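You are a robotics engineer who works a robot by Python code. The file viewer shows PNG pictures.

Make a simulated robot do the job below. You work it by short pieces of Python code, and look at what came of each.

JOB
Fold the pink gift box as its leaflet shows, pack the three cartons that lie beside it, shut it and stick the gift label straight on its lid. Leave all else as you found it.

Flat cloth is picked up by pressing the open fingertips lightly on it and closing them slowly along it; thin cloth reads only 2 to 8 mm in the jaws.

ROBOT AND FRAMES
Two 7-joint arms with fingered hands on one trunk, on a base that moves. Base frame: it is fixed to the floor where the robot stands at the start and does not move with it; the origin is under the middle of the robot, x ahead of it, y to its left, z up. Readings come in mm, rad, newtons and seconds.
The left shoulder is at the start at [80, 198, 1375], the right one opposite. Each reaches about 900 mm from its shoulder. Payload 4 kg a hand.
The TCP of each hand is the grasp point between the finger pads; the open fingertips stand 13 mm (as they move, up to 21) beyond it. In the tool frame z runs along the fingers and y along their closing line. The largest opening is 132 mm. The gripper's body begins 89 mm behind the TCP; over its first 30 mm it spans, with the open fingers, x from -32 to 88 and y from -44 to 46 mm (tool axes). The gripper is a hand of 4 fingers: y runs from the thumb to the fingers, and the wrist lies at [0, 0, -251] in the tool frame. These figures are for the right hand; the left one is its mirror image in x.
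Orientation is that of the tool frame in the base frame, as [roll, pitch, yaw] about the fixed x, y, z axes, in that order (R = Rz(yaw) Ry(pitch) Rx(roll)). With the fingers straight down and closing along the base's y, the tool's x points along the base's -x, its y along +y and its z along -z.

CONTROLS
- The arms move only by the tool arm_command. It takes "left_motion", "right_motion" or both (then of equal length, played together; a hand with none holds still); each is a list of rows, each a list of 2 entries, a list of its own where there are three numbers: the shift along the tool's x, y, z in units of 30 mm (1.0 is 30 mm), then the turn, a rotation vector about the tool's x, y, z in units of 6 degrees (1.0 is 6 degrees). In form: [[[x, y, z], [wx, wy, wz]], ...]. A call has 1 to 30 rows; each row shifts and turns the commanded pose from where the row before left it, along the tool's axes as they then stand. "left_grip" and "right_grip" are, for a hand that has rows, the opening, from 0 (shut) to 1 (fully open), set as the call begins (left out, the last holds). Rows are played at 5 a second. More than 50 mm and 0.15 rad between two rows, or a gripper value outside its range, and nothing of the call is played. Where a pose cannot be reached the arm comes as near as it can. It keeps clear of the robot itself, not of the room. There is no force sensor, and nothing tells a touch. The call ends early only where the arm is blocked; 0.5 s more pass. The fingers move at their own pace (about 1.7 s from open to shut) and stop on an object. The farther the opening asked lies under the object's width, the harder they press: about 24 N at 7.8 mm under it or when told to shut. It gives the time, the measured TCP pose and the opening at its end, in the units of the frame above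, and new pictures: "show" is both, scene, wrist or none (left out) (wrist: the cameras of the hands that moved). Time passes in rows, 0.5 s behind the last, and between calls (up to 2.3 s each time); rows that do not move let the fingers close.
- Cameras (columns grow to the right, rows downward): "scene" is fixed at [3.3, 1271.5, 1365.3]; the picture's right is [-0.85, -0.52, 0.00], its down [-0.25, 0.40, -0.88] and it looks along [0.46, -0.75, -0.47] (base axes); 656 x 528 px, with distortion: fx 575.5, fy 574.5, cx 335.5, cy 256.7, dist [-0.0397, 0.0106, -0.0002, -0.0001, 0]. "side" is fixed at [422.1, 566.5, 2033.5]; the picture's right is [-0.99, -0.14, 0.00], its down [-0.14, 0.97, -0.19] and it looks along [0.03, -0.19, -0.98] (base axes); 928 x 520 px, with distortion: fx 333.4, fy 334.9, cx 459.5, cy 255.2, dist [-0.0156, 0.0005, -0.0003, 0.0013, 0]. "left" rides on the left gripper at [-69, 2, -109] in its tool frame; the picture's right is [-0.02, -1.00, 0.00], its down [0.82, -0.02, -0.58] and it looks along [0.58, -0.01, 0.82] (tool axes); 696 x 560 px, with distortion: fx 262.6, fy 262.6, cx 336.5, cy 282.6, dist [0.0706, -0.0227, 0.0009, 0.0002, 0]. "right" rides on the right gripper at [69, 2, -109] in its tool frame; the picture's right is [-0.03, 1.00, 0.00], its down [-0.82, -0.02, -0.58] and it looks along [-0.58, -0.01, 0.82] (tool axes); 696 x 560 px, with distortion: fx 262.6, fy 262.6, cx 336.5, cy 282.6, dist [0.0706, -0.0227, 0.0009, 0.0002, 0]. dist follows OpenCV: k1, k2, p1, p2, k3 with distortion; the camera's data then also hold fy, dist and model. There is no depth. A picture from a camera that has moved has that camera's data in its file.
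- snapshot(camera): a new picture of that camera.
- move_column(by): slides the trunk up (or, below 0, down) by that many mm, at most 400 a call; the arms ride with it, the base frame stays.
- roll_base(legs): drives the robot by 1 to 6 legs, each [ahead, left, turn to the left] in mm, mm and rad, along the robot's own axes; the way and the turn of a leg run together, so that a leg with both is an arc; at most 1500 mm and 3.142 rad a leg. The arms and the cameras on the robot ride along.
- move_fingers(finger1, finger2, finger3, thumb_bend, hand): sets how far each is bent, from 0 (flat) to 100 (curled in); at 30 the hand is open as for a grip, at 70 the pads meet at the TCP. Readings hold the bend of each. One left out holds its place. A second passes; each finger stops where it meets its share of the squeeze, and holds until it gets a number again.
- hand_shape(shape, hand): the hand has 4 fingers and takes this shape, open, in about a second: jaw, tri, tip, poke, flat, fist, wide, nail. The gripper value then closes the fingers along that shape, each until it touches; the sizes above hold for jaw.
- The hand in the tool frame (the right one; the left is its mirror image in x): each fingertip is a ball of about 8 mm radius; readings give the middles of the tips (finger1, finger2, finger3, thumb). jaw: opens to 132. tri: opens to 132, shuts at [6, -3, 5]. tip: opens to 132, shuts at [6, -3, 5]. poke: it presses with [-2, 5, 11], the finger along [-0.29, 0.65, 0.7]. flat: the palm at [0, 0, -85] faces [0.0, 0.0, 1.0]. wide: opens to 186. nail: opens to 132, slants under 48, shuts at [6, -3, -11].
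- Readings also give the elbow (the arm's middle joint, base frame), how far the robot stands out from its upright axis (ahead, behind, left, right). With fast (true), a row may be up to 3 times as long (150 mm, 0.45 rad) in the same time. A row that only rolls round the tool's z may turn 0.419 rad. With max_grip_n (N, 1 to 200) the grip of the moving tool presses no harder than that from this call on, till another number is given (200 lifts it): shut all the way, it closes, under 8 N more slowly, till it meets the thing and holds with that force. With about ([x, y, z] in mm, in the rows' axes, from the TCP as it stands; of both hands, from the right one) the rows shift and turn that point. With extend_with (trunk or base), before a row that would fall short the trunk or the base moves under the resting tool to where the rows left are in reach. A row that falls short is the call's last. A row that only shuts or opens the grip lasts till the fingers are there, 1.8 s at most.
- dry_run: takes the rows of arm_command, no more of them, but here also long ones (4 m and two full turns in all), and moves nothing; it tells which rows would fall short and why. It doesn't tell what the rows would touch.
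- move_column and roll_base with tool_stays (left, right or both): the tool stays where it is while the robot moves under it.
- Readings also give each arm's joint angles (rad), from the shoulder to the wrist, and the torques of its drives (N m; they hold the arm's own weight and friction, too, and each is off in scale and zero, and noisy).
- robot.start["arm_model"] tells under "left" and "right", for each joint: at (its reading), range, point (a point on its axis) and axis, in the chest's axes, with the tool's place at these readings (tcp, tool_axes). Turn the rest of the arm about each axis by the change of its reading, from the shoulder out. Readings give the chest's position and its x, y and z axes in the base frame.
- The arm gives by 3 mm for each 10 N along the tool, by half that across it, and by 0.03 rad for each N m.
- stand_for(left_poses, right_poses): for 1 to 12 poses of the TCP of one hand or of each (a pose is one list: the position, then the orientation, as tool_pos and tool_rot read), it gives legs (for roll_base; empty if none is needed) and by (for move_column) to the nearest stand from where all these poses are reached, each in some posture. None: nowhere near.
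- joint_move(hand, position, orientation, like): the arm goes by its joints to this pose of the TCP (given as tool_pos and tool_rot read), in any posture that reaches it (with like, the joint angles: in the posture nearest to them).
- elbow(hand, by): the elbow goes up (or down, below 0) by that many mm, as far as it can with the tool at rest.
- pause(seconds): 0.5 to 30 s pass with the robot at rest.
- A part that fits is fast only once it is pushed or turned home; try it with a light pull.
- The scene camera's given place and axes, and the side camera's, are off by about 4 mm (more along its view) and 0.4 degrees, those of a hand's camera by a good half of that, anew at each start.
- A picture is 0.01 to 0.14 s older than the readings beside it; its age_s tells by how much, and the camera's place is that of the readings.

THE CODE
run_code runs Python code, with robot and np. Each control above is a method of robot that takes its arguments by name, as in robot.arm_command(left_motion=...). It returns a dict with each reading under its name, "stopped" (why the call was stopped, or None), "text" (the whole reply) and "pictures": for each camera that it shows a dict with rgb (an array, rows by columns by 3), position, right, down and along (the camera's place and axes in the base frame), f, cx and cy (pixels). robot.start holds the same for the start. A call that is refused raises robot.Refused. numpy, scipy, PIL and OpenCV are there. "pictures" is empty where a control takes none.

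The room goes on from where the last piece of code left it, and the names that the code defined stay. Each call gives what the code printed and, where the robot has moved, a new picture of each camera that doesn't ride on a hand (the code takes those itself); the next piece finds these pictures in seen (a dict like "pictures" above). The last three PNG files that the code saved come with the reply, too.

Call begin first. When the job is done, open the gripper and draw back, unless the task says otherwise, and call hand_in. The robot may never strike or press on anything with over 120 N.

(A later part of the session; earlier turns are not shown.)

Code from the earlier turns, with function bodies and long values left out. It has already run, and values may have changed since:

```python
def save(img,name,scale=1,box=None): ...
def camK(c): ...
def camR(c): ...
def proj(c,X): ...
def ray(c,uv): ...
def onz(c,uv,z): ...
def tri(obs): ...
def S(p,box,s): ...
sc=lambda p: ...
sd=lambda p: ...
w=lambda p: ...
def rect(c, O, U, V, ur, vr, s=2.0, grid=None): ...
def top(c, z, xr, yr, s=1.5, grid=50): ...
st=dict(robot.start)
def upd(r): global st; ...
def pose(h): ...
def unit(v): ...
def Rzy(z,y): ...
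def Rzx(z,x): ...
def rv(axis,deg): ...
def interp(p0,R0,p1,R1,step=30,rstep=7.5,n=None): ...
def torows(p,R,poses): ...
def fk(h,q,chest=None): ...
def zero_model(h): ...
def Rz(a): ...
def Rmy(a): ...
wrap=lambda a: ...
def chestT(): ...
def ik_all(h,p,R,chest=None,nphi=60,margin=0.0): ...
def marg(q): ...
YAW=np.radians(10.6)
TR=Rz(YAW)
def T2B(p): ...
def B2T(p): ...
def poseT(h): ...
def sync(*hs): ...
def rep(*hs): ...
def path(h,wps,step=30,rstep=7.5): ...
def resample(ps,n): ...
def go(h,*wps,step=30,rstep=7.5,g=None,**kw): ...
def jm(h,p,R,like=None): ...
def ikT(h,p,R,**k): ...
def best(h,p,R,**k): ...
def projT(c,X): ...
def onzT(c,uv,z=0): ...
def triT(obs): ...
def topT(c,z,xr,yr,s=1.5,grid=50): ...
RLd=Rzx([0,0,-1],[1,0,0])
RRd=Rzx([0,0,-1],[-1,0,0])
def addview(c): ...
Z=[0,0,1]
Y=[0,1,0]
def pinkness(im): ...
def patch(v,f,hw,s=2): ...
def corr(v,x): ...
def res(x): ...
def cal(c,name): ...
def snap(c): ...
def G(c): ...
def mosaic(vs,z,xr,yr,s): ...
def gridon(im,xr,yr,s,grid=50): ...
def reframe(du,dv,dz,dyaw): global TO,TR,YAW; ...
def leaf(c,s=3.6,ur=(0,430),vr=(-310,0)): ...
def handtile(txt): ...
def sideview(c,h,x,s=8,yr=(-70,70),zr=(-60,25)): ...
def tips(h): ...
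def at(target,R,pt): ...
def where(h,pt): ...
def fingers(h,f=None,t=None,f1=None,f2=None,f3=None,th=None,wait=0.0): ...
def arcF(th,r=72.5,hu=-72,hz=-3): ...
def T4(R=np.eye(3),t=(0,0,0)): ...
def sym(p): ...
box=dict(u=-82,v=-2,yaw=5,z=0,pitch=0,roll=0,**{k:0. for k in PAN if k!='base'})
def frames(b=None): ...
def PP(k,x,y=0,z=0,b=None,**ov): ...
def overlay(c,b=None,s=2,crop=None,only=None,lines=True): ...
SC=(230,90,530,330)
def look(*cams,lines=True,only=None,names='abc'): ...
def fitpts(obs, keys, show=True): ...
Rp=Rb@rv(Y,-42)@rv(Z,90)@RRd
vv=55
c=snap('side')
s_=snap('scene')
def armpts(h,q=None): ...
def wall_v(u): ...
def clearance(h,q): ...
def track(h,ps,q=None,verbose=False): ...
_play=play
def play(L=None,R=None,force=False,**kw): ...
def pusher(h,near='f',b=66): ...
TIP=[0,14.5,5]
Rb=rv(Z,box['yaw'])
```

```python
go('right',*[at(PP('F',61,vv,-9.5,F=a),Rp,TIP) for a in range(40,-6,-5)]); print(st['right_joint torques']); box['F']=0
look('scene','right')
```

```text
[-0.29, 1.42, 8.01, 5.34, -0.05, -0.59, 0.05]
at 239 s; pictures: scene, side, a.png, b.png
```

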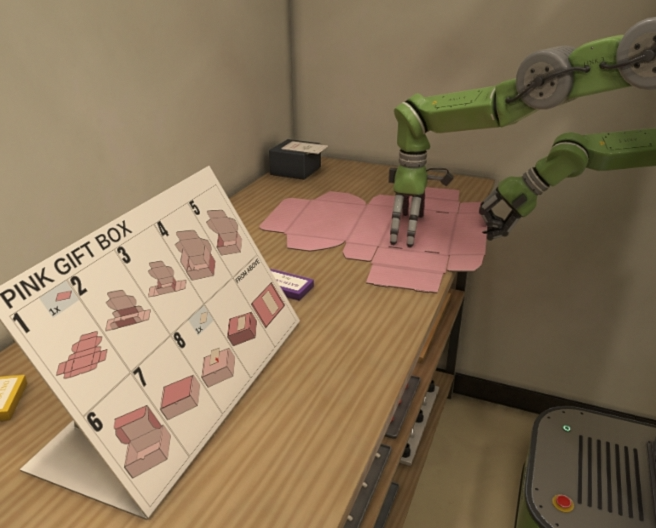

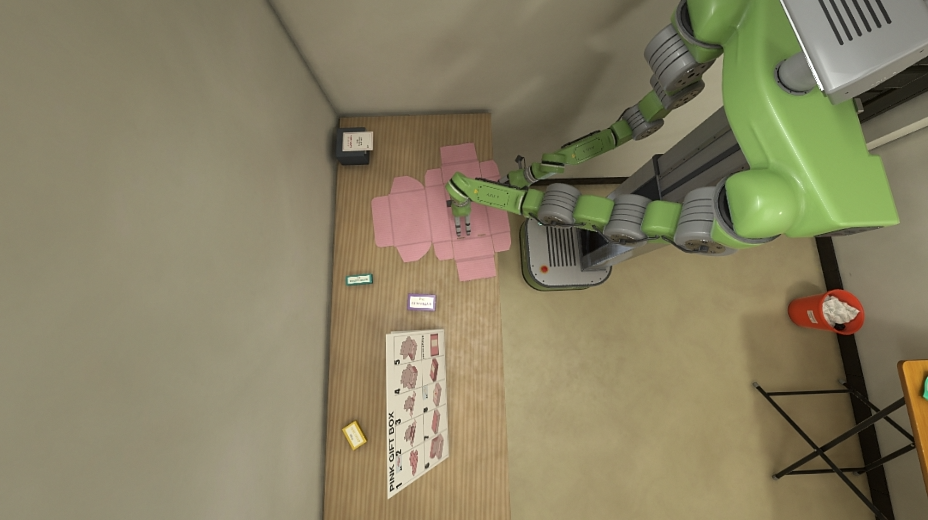

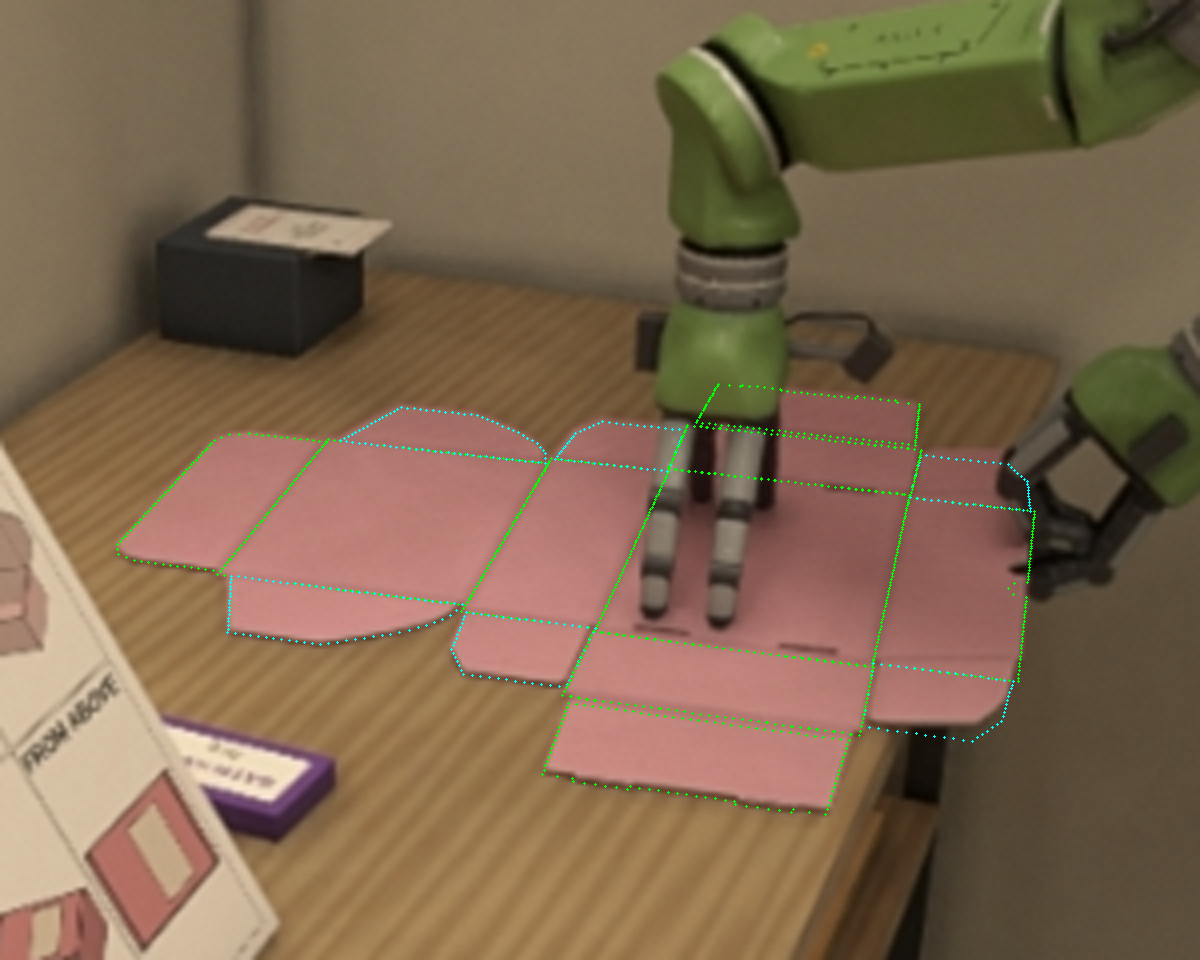

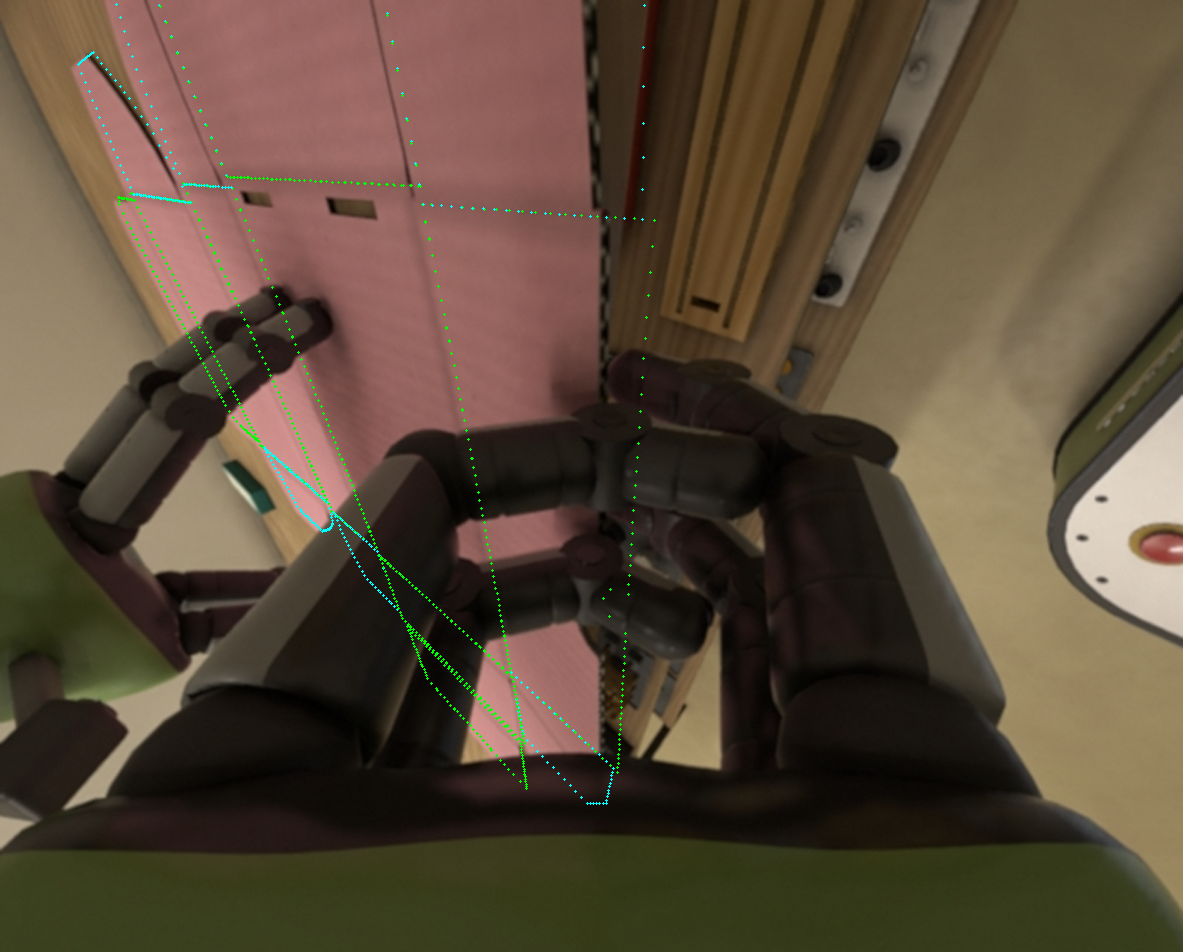

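```python
box['F']=10
def chest_at(u,v,dz=0,dyaw=0):
    R=TR@rv(Z,dyaw); p=T2B([u,v,0]); p[2]=1374.5+dz; return p,R
def feas(h,poses,ch):
    out=[]
    for p,R in poses:
        Q=ikT(h,p,R,chest=ch,nphi=40)
        if not len(Q): out.append(None); continue
        q=Q[np.argmax(marg(Q))]
        old=(st['chest position'],st['chest axes']); st['chest position'],st['chest axes']=ch[0],ch[1].T
        cl=min(clearance(h,q).values()); st['chest position'],st['chest axes']=old
        out.append((round(float(marg(q)),2),round(cl)))
    return out
def baseup(a,pt):
    # point of the flat-lying front part, turned by a about the back crease
    h0=PP('B',0,0); ax=rv(Z,box['yaw'])@np.array([0,1,0.]); return h0+rv(ax,a)@(np.asarray(pt)-h0)
RLb=Rb@rv(Z,180)@RLd
Lp=[(PP('B',36,25,8),RLb),(PP('B',36,25,8),rv(Z,-180)@RLb)]
Rps=[at(baseup(a,PP('F',58,70,-9.5)),Rp,TIP) for a in(0,25,50)]
for u,v,dz in [(-641,46,0),(-590,46,-60),(-570,30,-60),(-590,30,-100),(-560,30,0)]:
    ch=chest_at(u,v,dz); print(u,v,dz,feas('left',Lp,ch),feas('right',Rps,ch))
```

```text
-641 46 0 [None, None] [(0.36, 145), (0.39, 149), (0.46, 165)]
-590 46 -60 [(0.43, 145), (0.45, 145)] [(0.39, 124), (0.35, 138), (0.46, 146)]
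-570 30 -60 [(0.39, 145), (0.53, 145)] [(0.42, 81), (0.27, 101), (0.43, 119)]
-590 30 -100 [(0.37, 145), (0.56, 145)] [(0.35, 98), (0.29, 115), (0.51, 127)]
-560 30 0 [(0.48, 145), (0.52, 145)] [(0.3, 79), (0.35, 89), (0.41, 122)]
at 239 s; pictures: none, as the robot has not moved
```

```python
go('right',at(PP('F',110,vv,-12,F=0),Rp,TIP),at(PP('F',150,vv+20,70,F=0),Rp,TIP),step=15)
go('left',(PP('base',25,15,30),None),(PP('base',-20,40,110),None))
upd(robot.roll_base(legs=[[60,0,0]])); upd(robot.move_column(by=-50)); sync(); rep()
def robT(): return B2T([*st['robot x, y, heading'][:2],0])[:2].round(1), round(np.degrees(st['robot x, y, heading'][2]-YAW),1), st['chest position'][2]-1374.5
print(robT())
go('left',(PP('base',60,40,70),Rb@rv(Z,90)@RLd),(PP('B',33,20,40),RLb)); rep('left')
look('left','scene')
```

```text
left p [-43.6  34.8  60. ] err [0. 0. 0.] [0. 0. 0.] q [-0.41  0.15  1.05  0.43  0.66 -1.99 -0.4 ] w 143.1 [26.0, 25.0, 25.0, 21.0]
right p [-229.4  -96.8   34.5] err [0. 0. 0.] [0. 0. 0.] q [-0.38 -0.96  0.44  2.07  2.63  1.    0.11] w 32.1 [64.0, 66.0, 100.0, 100.0]
(array([-581.2,   44.6]), np.float64(-0.9), -48.40000000000009)
left p [21.8 26.9 37.9] err [-1.4 -0.4 -2.1] [0.  0.1 0.2] q [-0.37  0.59  0.69  0.2   0.55 -1.78  2.6 ] w 143.1 [26.0, 25.0, 25.0, 21.0]
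at 252 s; pictures: scene, side, a.png, b.png
```

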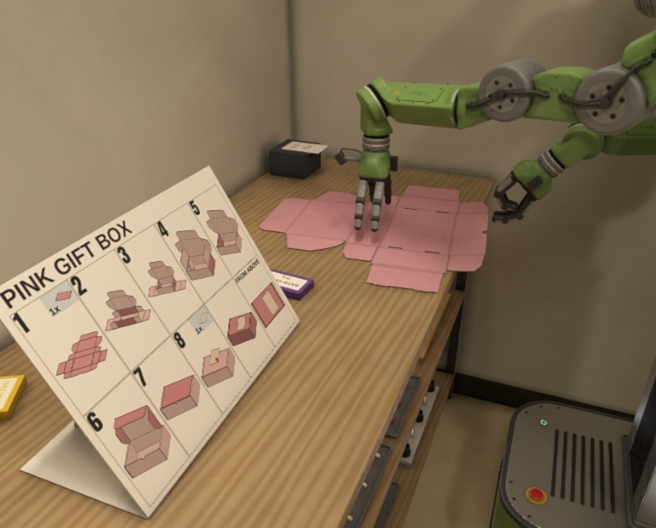

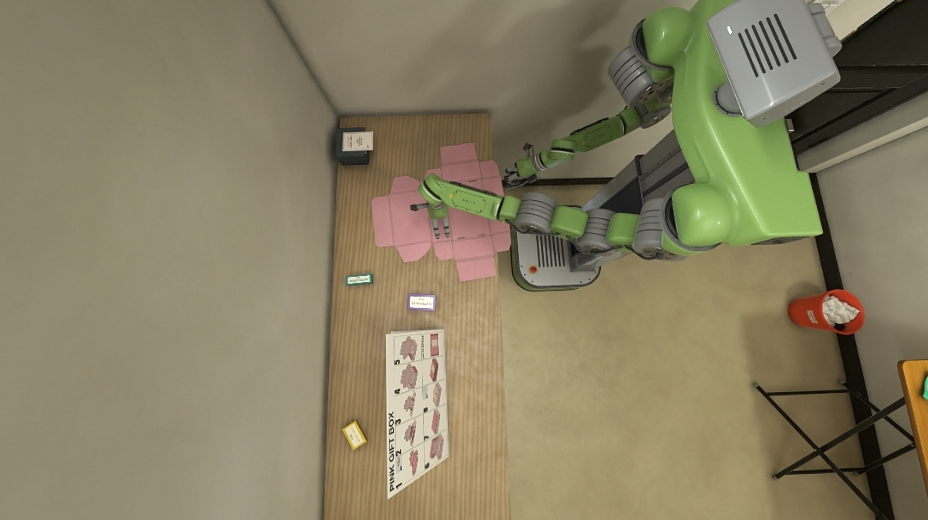

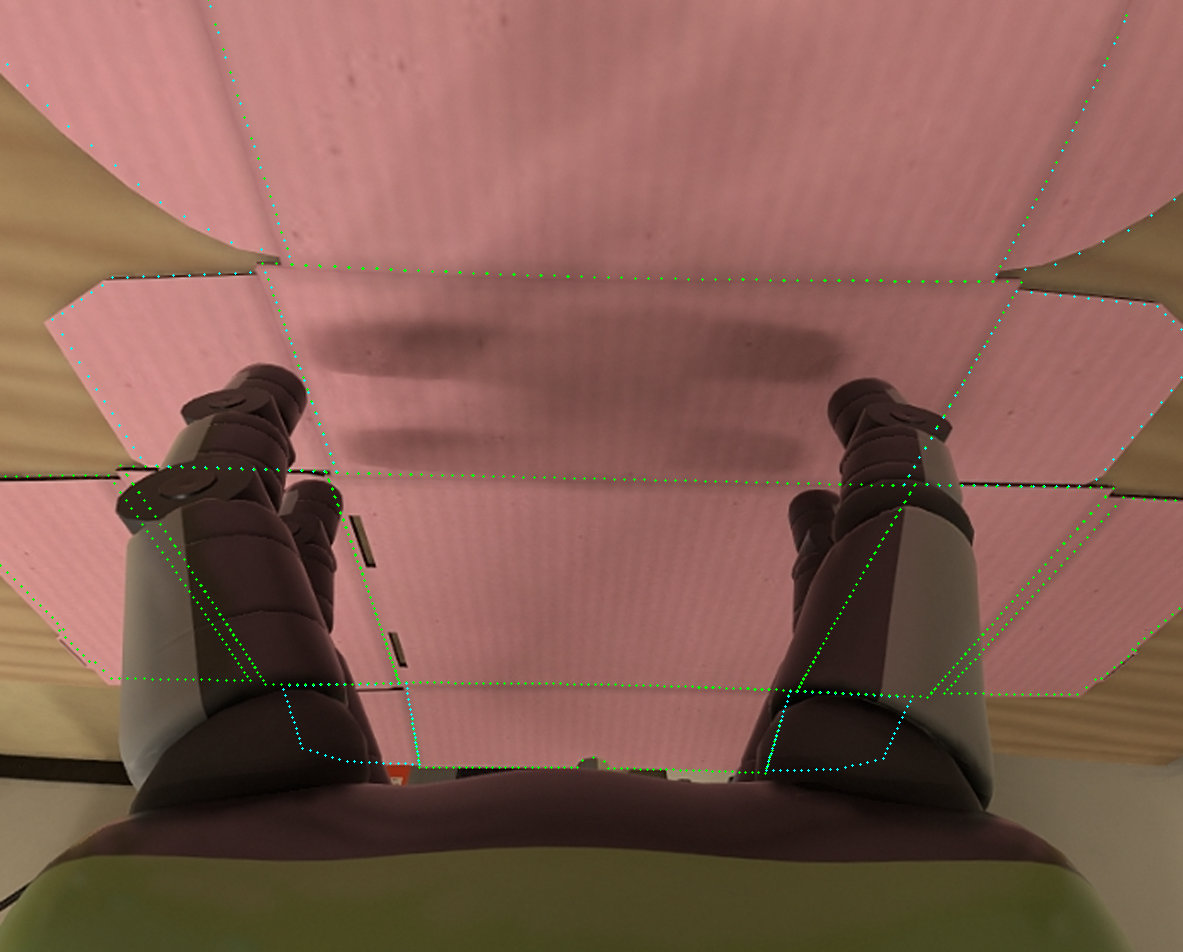

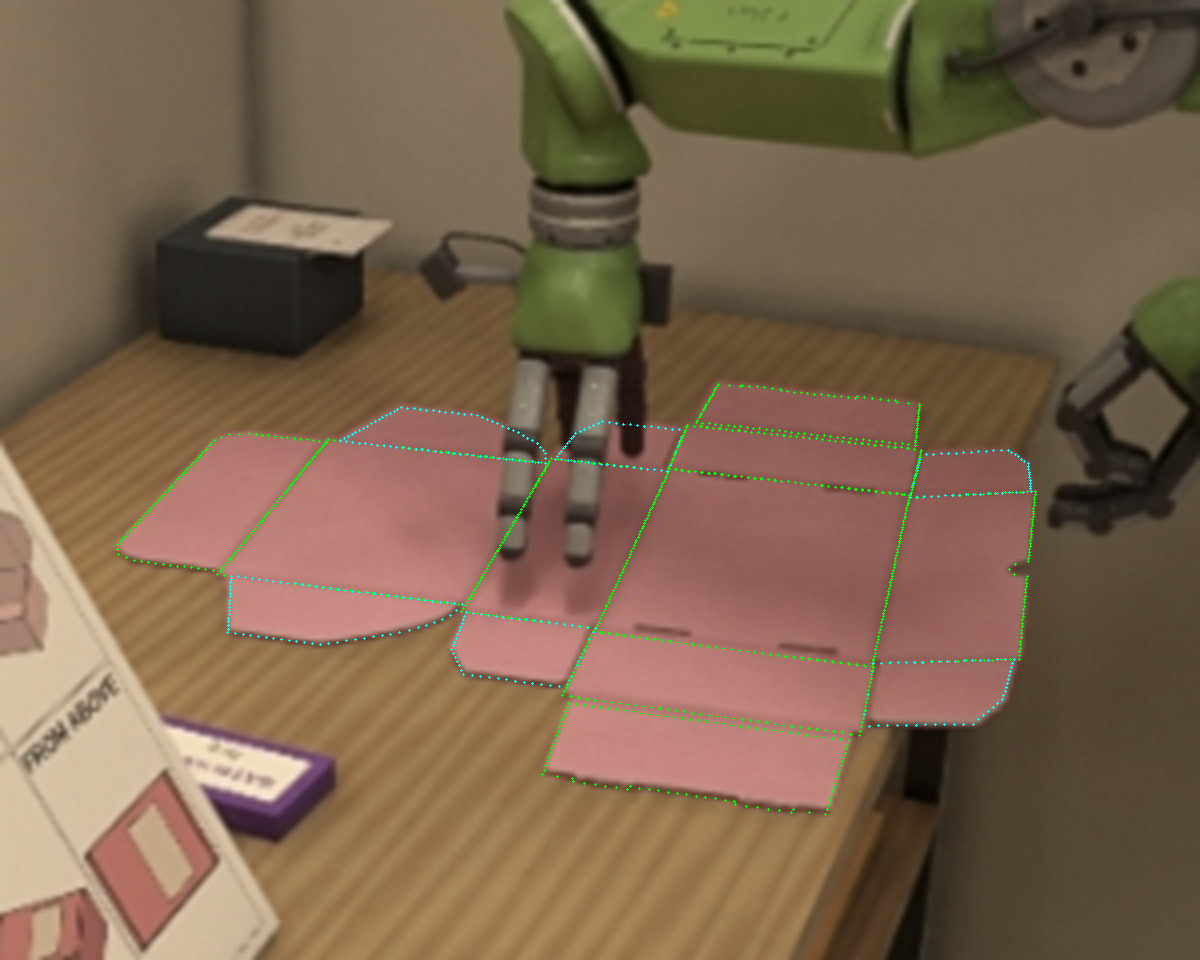

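```python
fingers('left',31,31)
go('left',(PP('B',32,15,16),None)); go('left',(PP('B',32,15,3),None),step=3); rep('left'); print(st['left_joint torques'])
vv=70
go('right',at(PP('F',100,vv,-5,F=0),Rp,TIP),at(PP('F',60,vv,-8,F=0),Rp,TIP),step=15)
cp=PP('F',59,vv,-11,F=16)
go('right',*[at(baseup(a,cp),Rp,TIP) for a in range(0,26,2)]); rep()
def setbaseup(a,b0):
    c=baseup(a,[b0['u'],b0['v'],0]) 
    return dict(b0,u=c[0],v=c[1],z=c[2],pitch=a,B=b0['B']+a,F=16)
b0=dict(box)
save(overlay(snap('scene'),setbaseup(25,b0),4,SC),'a.png')
```

```text
left p [22.5 21.4 12.8] err [-0.1 -0.9  9.8] [-0.1 -0.4 -0. ] q [-0.38  0.66  0.53  0.23  0.52 -1.7   2.57] w 129.3 [31.0, 31.0, 31.0, 31.0]
[-0.4, 8.48, 4.43, 1.78, -0.04, 1.17, 0.06]
left p [26.  21.2 11.4] err [ 3.4 -1.   8.4] [-0.1 -0.5  0.6] q [-0.38  0.65  0.58  0.2   0.52 -1.71  2.58] w 132.0 [30.0, 30.0, 31.0, 31.0]
right p [-181.4  -80.5  100.9] err [ 0.3  0.5 -2.5] [ 0.3 -0.  -0. ] q [-0.36 -0.99  0.81  2.04  2.57  1.37 -0.11] w 31.2 [63.0, 63.0, 100.0, 100.0]
at 261 s; pictures: scene, side, a.png
```

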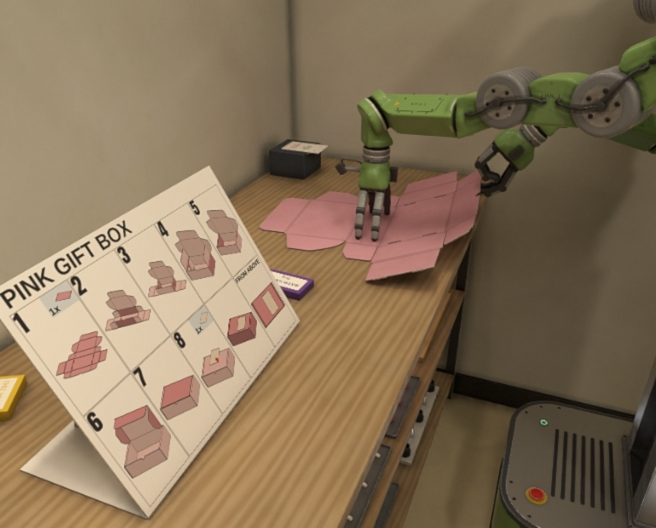

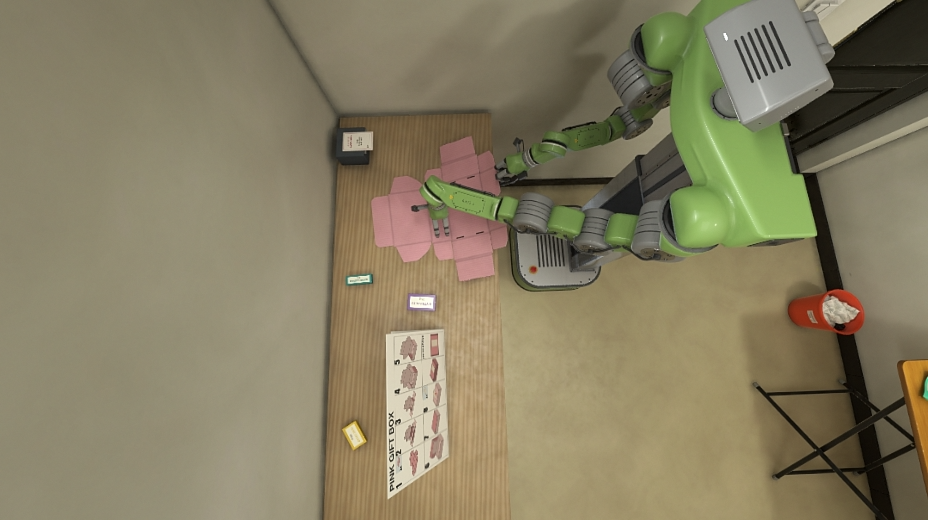

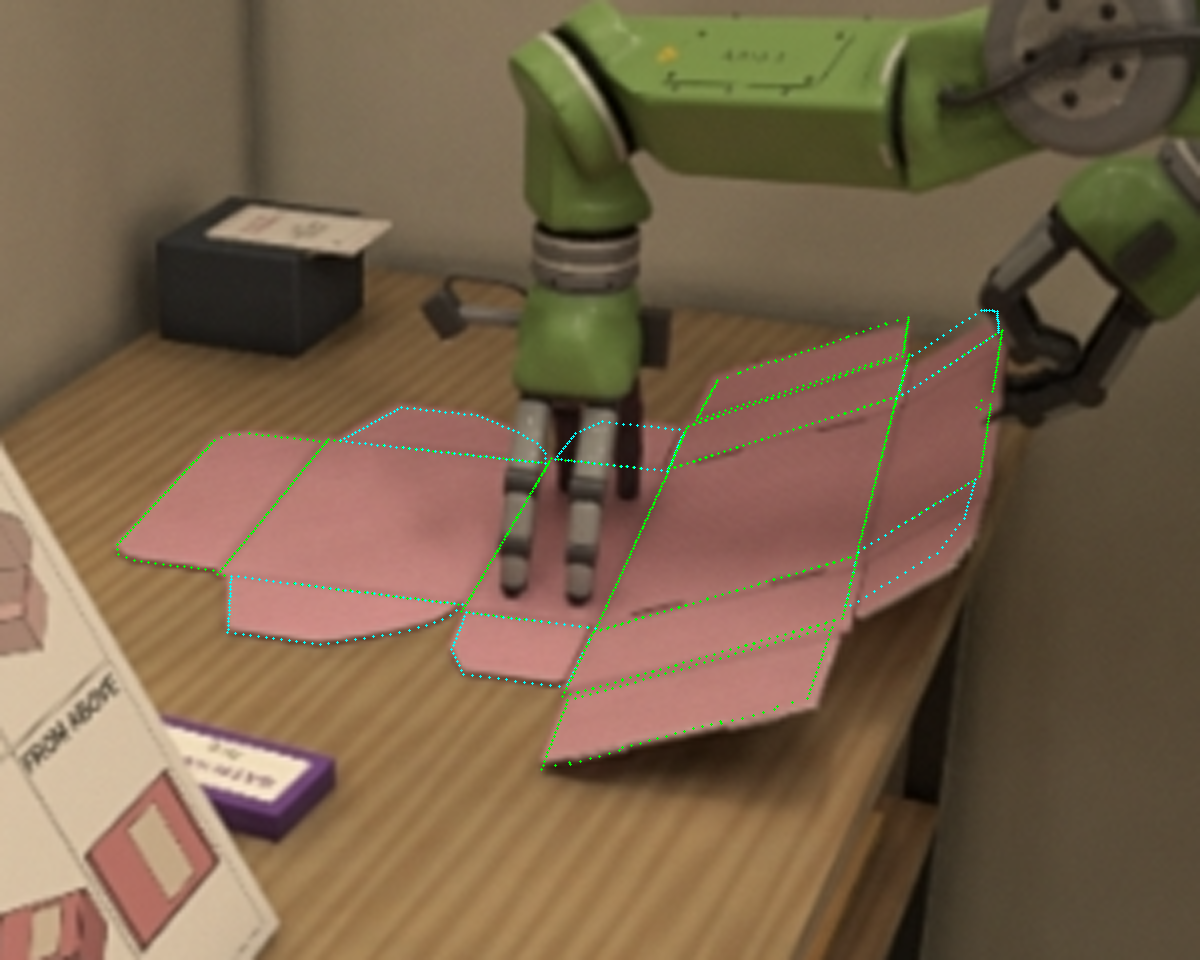

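```python
cp2=PP('F',56,vv,-11,F=14)
go('right',*[at(baseup(a,cp2),Rp,TIP) for a in range(26,51,2)]); rep()
save(overlay(snap('scene'),setbaseup(48,b0),4,SC),'a.png')
go('right',*[at(baseup(a,cp2),Rp,TIP) for a in range(48,14,-3)]); rep()
save(overlay(snap('scene'),setbaseup(25,b0),4,SC),'b.png')
```

```text
left p [24.7 20.4 12.4] err [ 2.1 -1.8  9.4] [-0.2 -0.7 -0.1] q [-0.39  0.64  0.58  0.21  0.52 -1.71  2.58] w 130.6 [30.0, 30.0, 31.0, 30.0]
right p [-125.3  -75.4  173.5] err [-1.4  0.6  0.7] [-0.2  0.   0. ] q [-0.3  -0.84  1.05  1.91  2.5   1.68 -0.34] w 31.8 [66.0, 67.0, 100.0, 99.0]
left p [25.  20.7 12.2] err [ 2.5 -1.6  9.2] [ 0.3 -0.4  0.2] q [-0.39  0.66  0.57  0.2   0.52 -1.71  2.58] w 130.3 [31.0, 31.0, 30.0, 30.0]
right p [-191.4  -82.2   68. ] err [ 0.2 -0.4 -1.4] [-0.2 -0.1  0.1] q [-0.38 -0.97  0.71  2.02  2.58  1.24 -0.03] w 32.6 [63.0, 66.0, 100.0, 100.0]
at 267 s; pictures: scene, side, a.png, b.png
```

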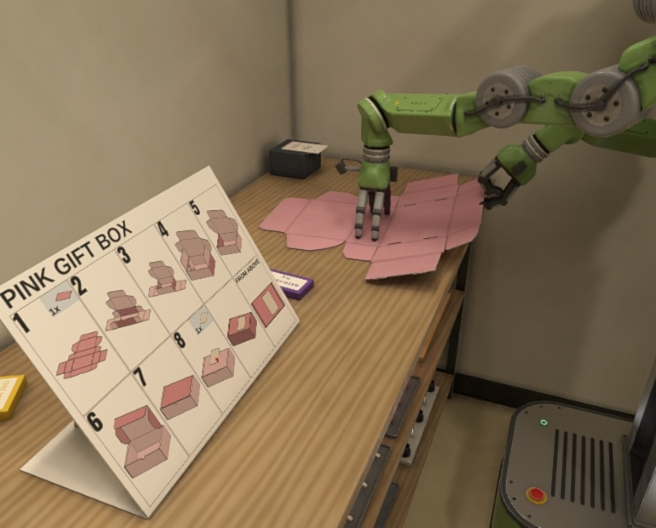

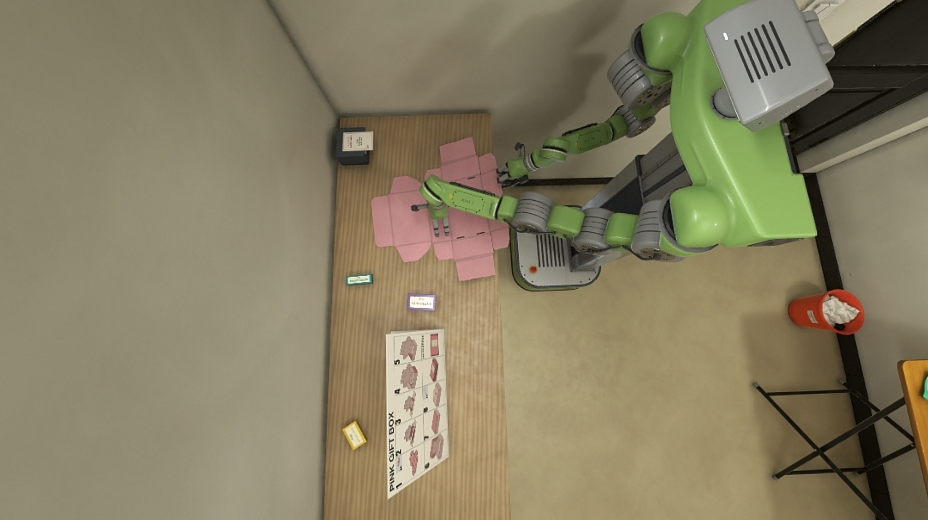

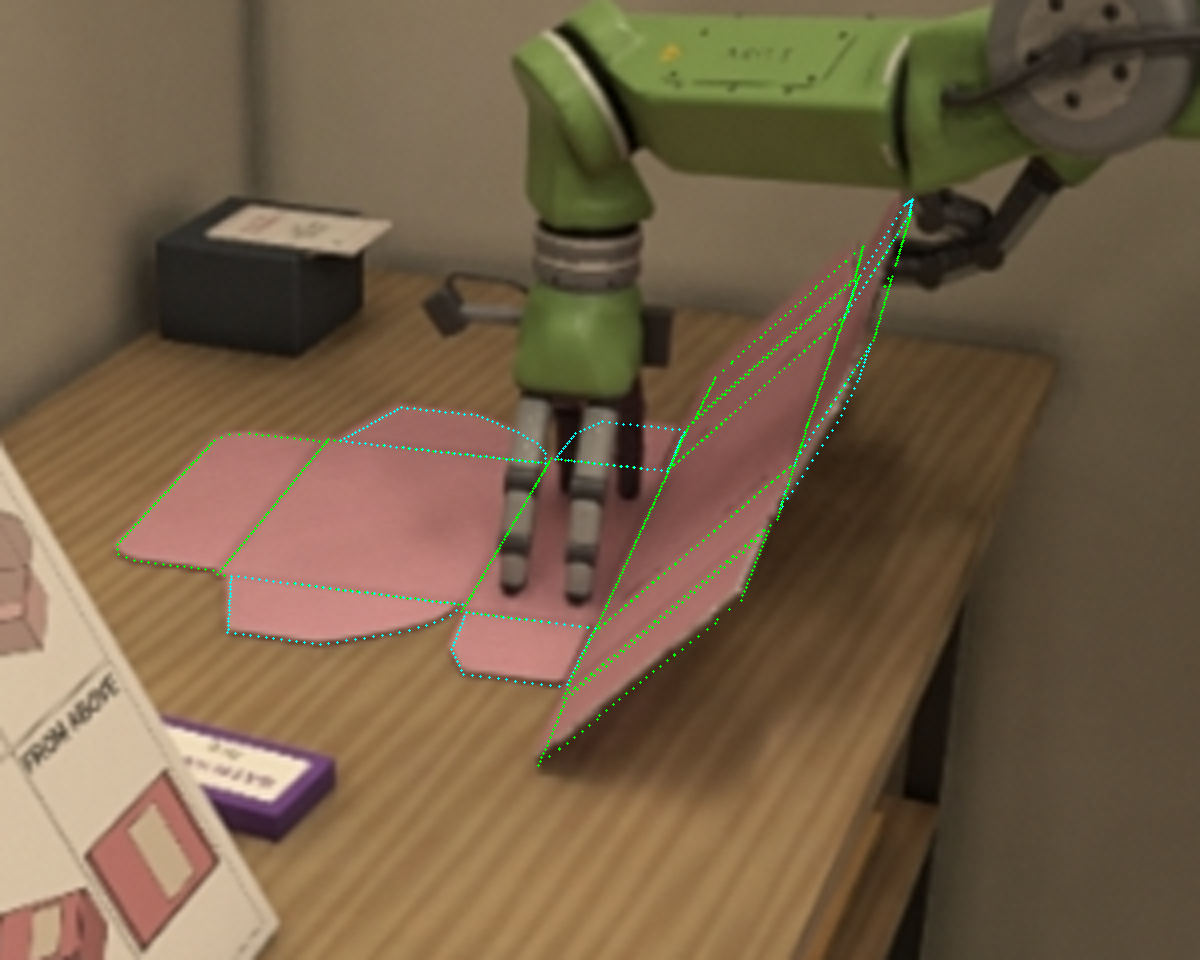

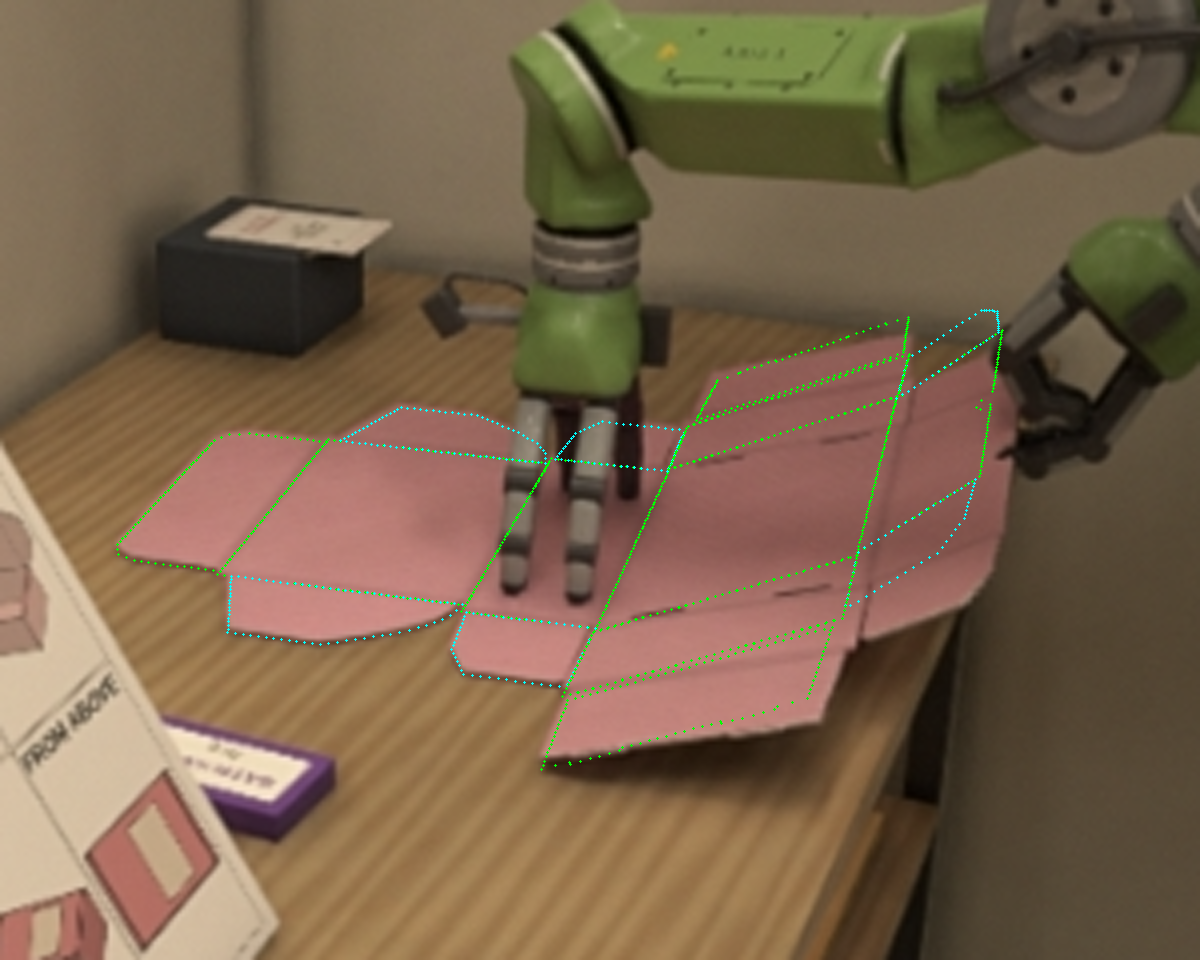

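```python
go('right',at(baseup(12,PP('F',60,vv,-11,F=14)),Rp,TIP),at(baseup(10,PP('F',110,vv,-11,F=14)),Rp,TIP),step=12)
go('left',(PP('B',32,15,20),None),step=4); go('left',(PP('B',32,15,75),None),(PP('base',-5,22,75),None),step=15)
look('scene',lines=False)
go('left',(PP('base',-5,22,20),None),step=5); rep('left'); box['B']=22
look('left','scene',names='bc')
```

```text
left p [-88.9  19.3  18.4] err [ 0.  -0.2 -1.6] [ 0.3 -0.1 -0. ] q [-0.48 -0.05  1.23  0.39  0.62 -1.92  2.78] w 130.1 [31.0, 31.0, 31.0, 31.0]
at 276 s; pictures: scene, side, a.png, b.png, c.png
```

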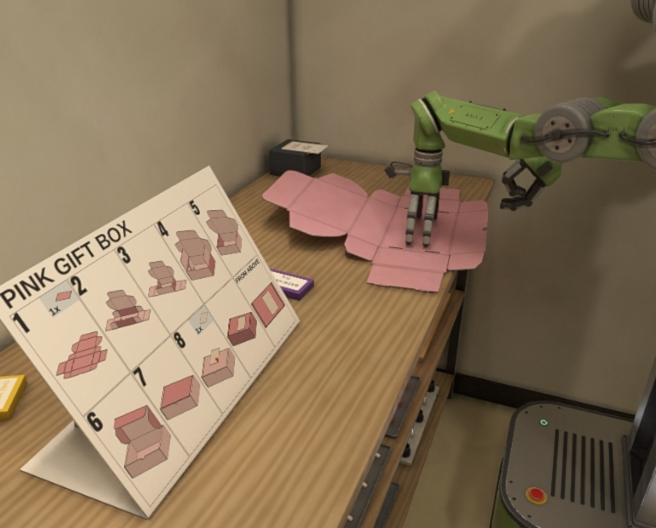

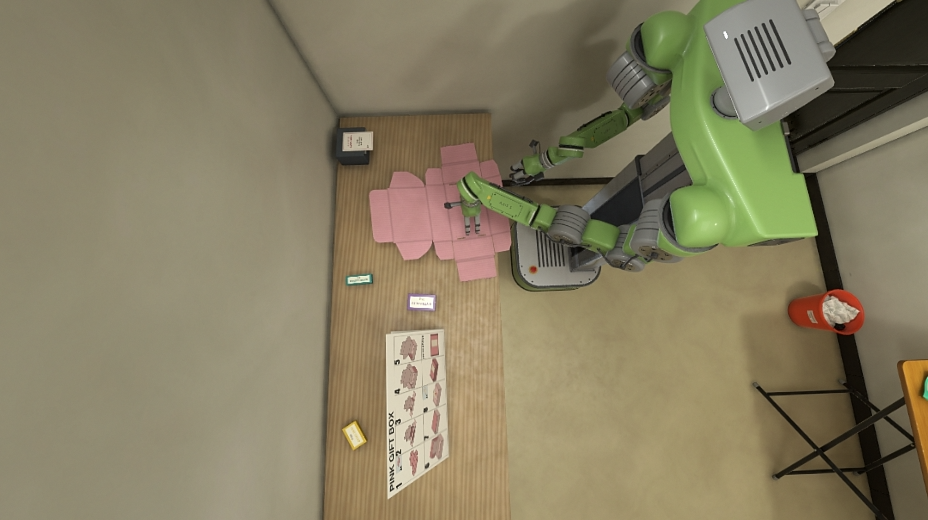

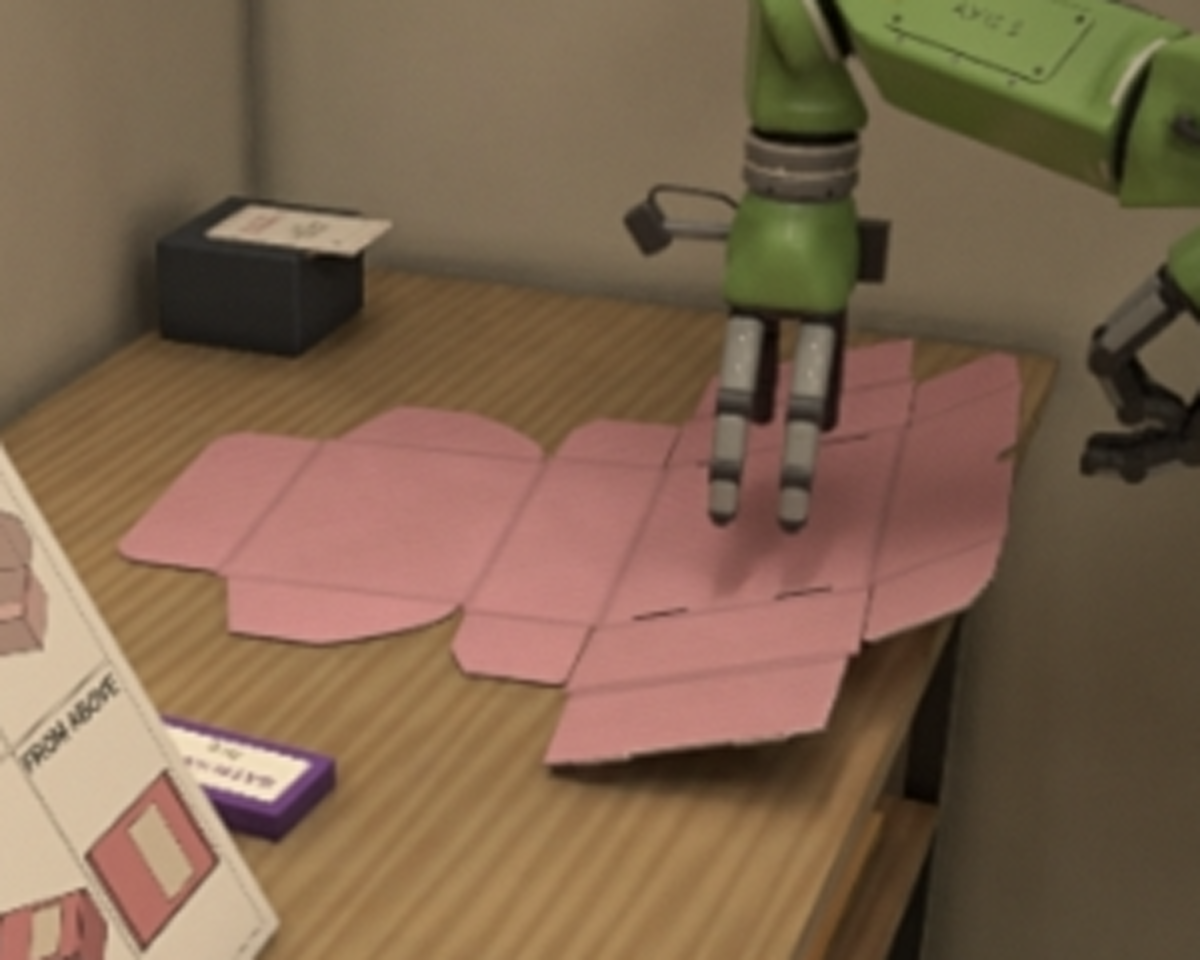

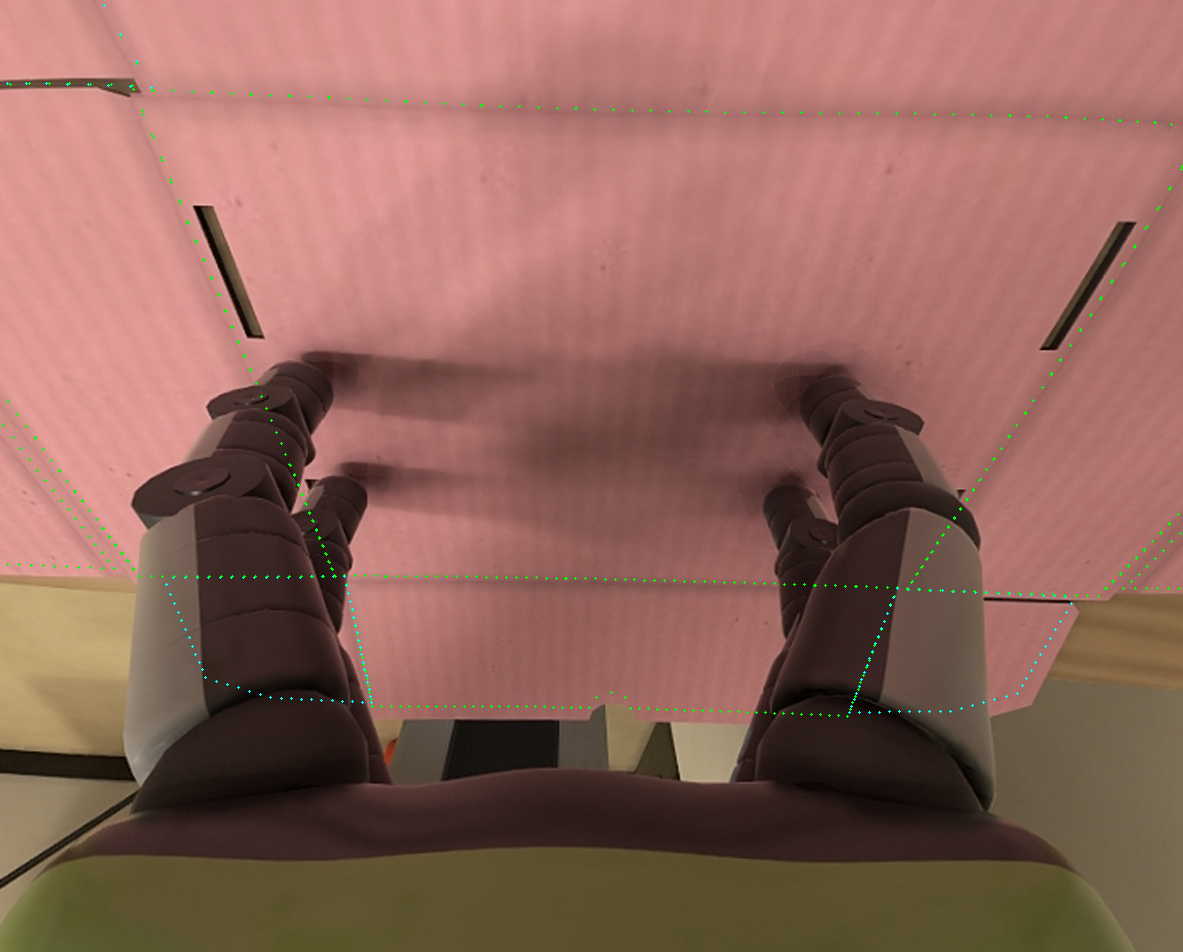

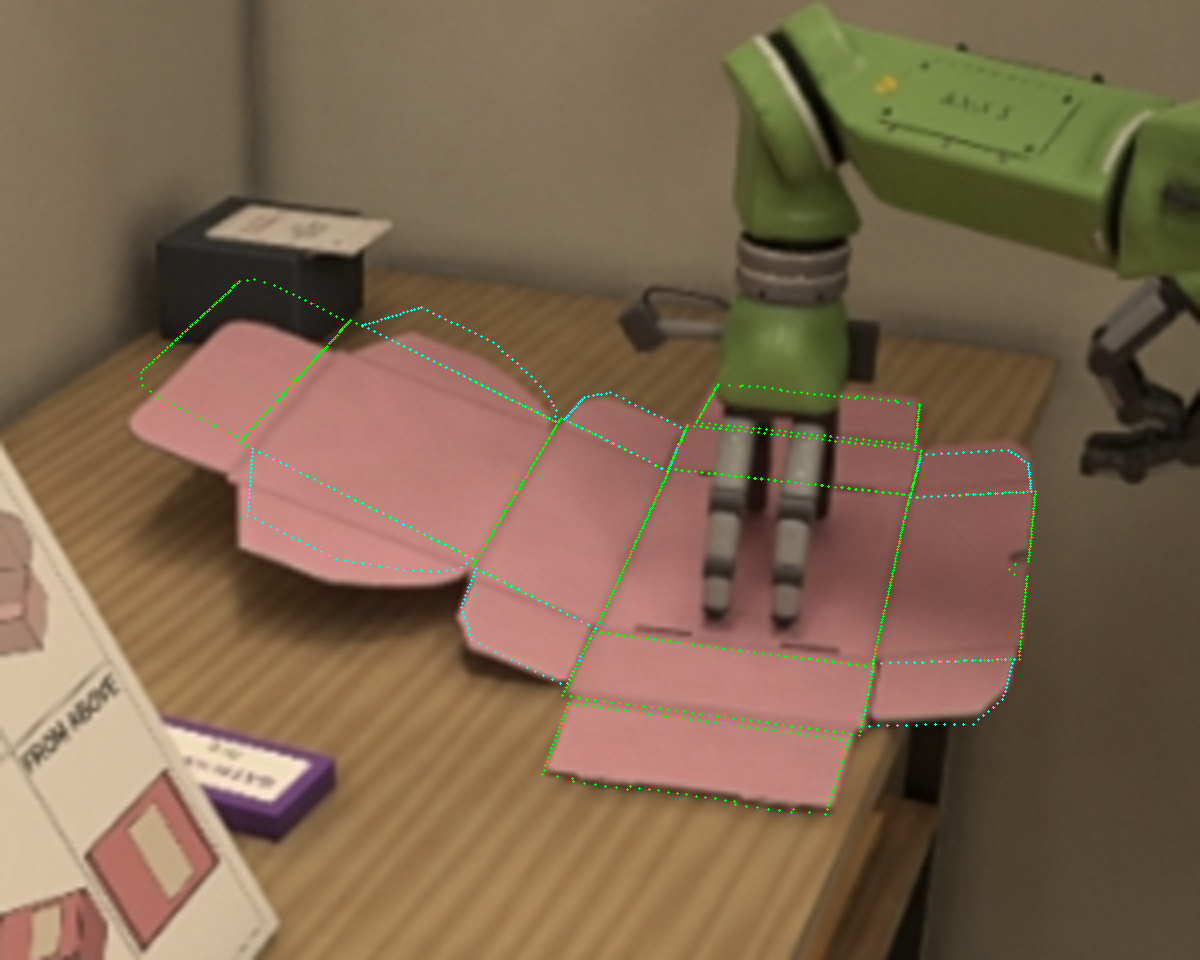

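```python
go('left',(PP('base',-5,22,2),None),step=3); rep('left'); print(st['left_joint torques'])
box.update(B=20,lid=-4,F=12)
vv=72
go('right',at(PP('F',105,vv,-14),Rp,TIP),at(PP('F',62,vv,-14),Rp,TIP),step=12)
t0=np.array(st['right_joint torques'])
def force(h,t0):
    q=np.array(st[h+'_joint angles']); J=np.zeros((3,7))
    p0=fk(h,q)[0]
    for i in range(7):
        d=np.zeros(7);d[i]=1e-4; J[:,i]=(fk(h,q+d)[0]-p0)/1e-4/1000
    return TR.T@np.linalg.lstsq(J.T,np.array(st[h+'_joint torques'])-t0,rcond=None)[0]
for rng in [range(12,51,4),range(50,92,4)]:
    go('right',*[at(PP('F',61,vv,-10.5,F=a),Rp,TIP) for a in rng]); rep(); print(st['right_joint torques'])
box['F']=90; look('scene')
go('right',*[at(PP('F',61,vv,-10.5,F=a),Rp,TIP) for a in range(86,40,-4)]); print(st['right_joint torques'])
box['F']=60; look('scene','left',names='bc')
```

```text
left p [-88.2  19.4  11.4] err [ 0.7 -0.1  9.4] [-0.2 -0.4 -0.1] q [-0.48 -0.04  1.2   0.39  0.61 -1.89  2.76] w 130.3 [31.0, 30.0, 31.0, 31.0]
[-0.38, 3.96, 3.3, 0.98, -0.04, 0.95, 0.08]
left p [-88.5  19.7  12.3] err [ 0.4  0.3 10.3] [-0.1 -0.6 -0. ] q [-0.48 -0.04  1.22  0.39  0.61 -1.9   2.77] w 130.3 [31.0, 30.0, 30.0, 30.0]
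right p [-192.2  -83.3   50. ] err [-1.4  0.5 -1.7] [-0.4 -0.2  0.1] q [-0.37 -0.95  0.67  2.    2.6   1.19 -0.01] w 30.7 [63.0, 66.0, 100.0, 100.0]
[-0.45, 0.76, 10.29, 8.03, -0.49, -1.63, 0.15]
left p [-88.3  19.7  12.4] err [ 0.6  0.2 10.4] [-0.1 -0.7 -0. ] q [-0.48 -0.04  1.22  0.39  0.61 -1.9   2.77] w 130.2 [31.0, 30.0, 30.0, 30.0]
right p [-153.6  -79.3   73.7] err [-0.8  1.2 -0.7] [-0.2 -0.2  0.3] q [-0.32 -0.86  0.75  1.94  2.61  1.32 -0.14] w 30.2 [62.0, 65.0, 100.0, 100.0]
[-1.21, 2.19, 10.74, 6.55, -0.19, -1.46, 0.23]
[0.07, -0.96, 7.25, 5.92, -0.07, -0.68, -0.01]
at 289 s; pictures: scene, side, a.png, b.png, c.png
```

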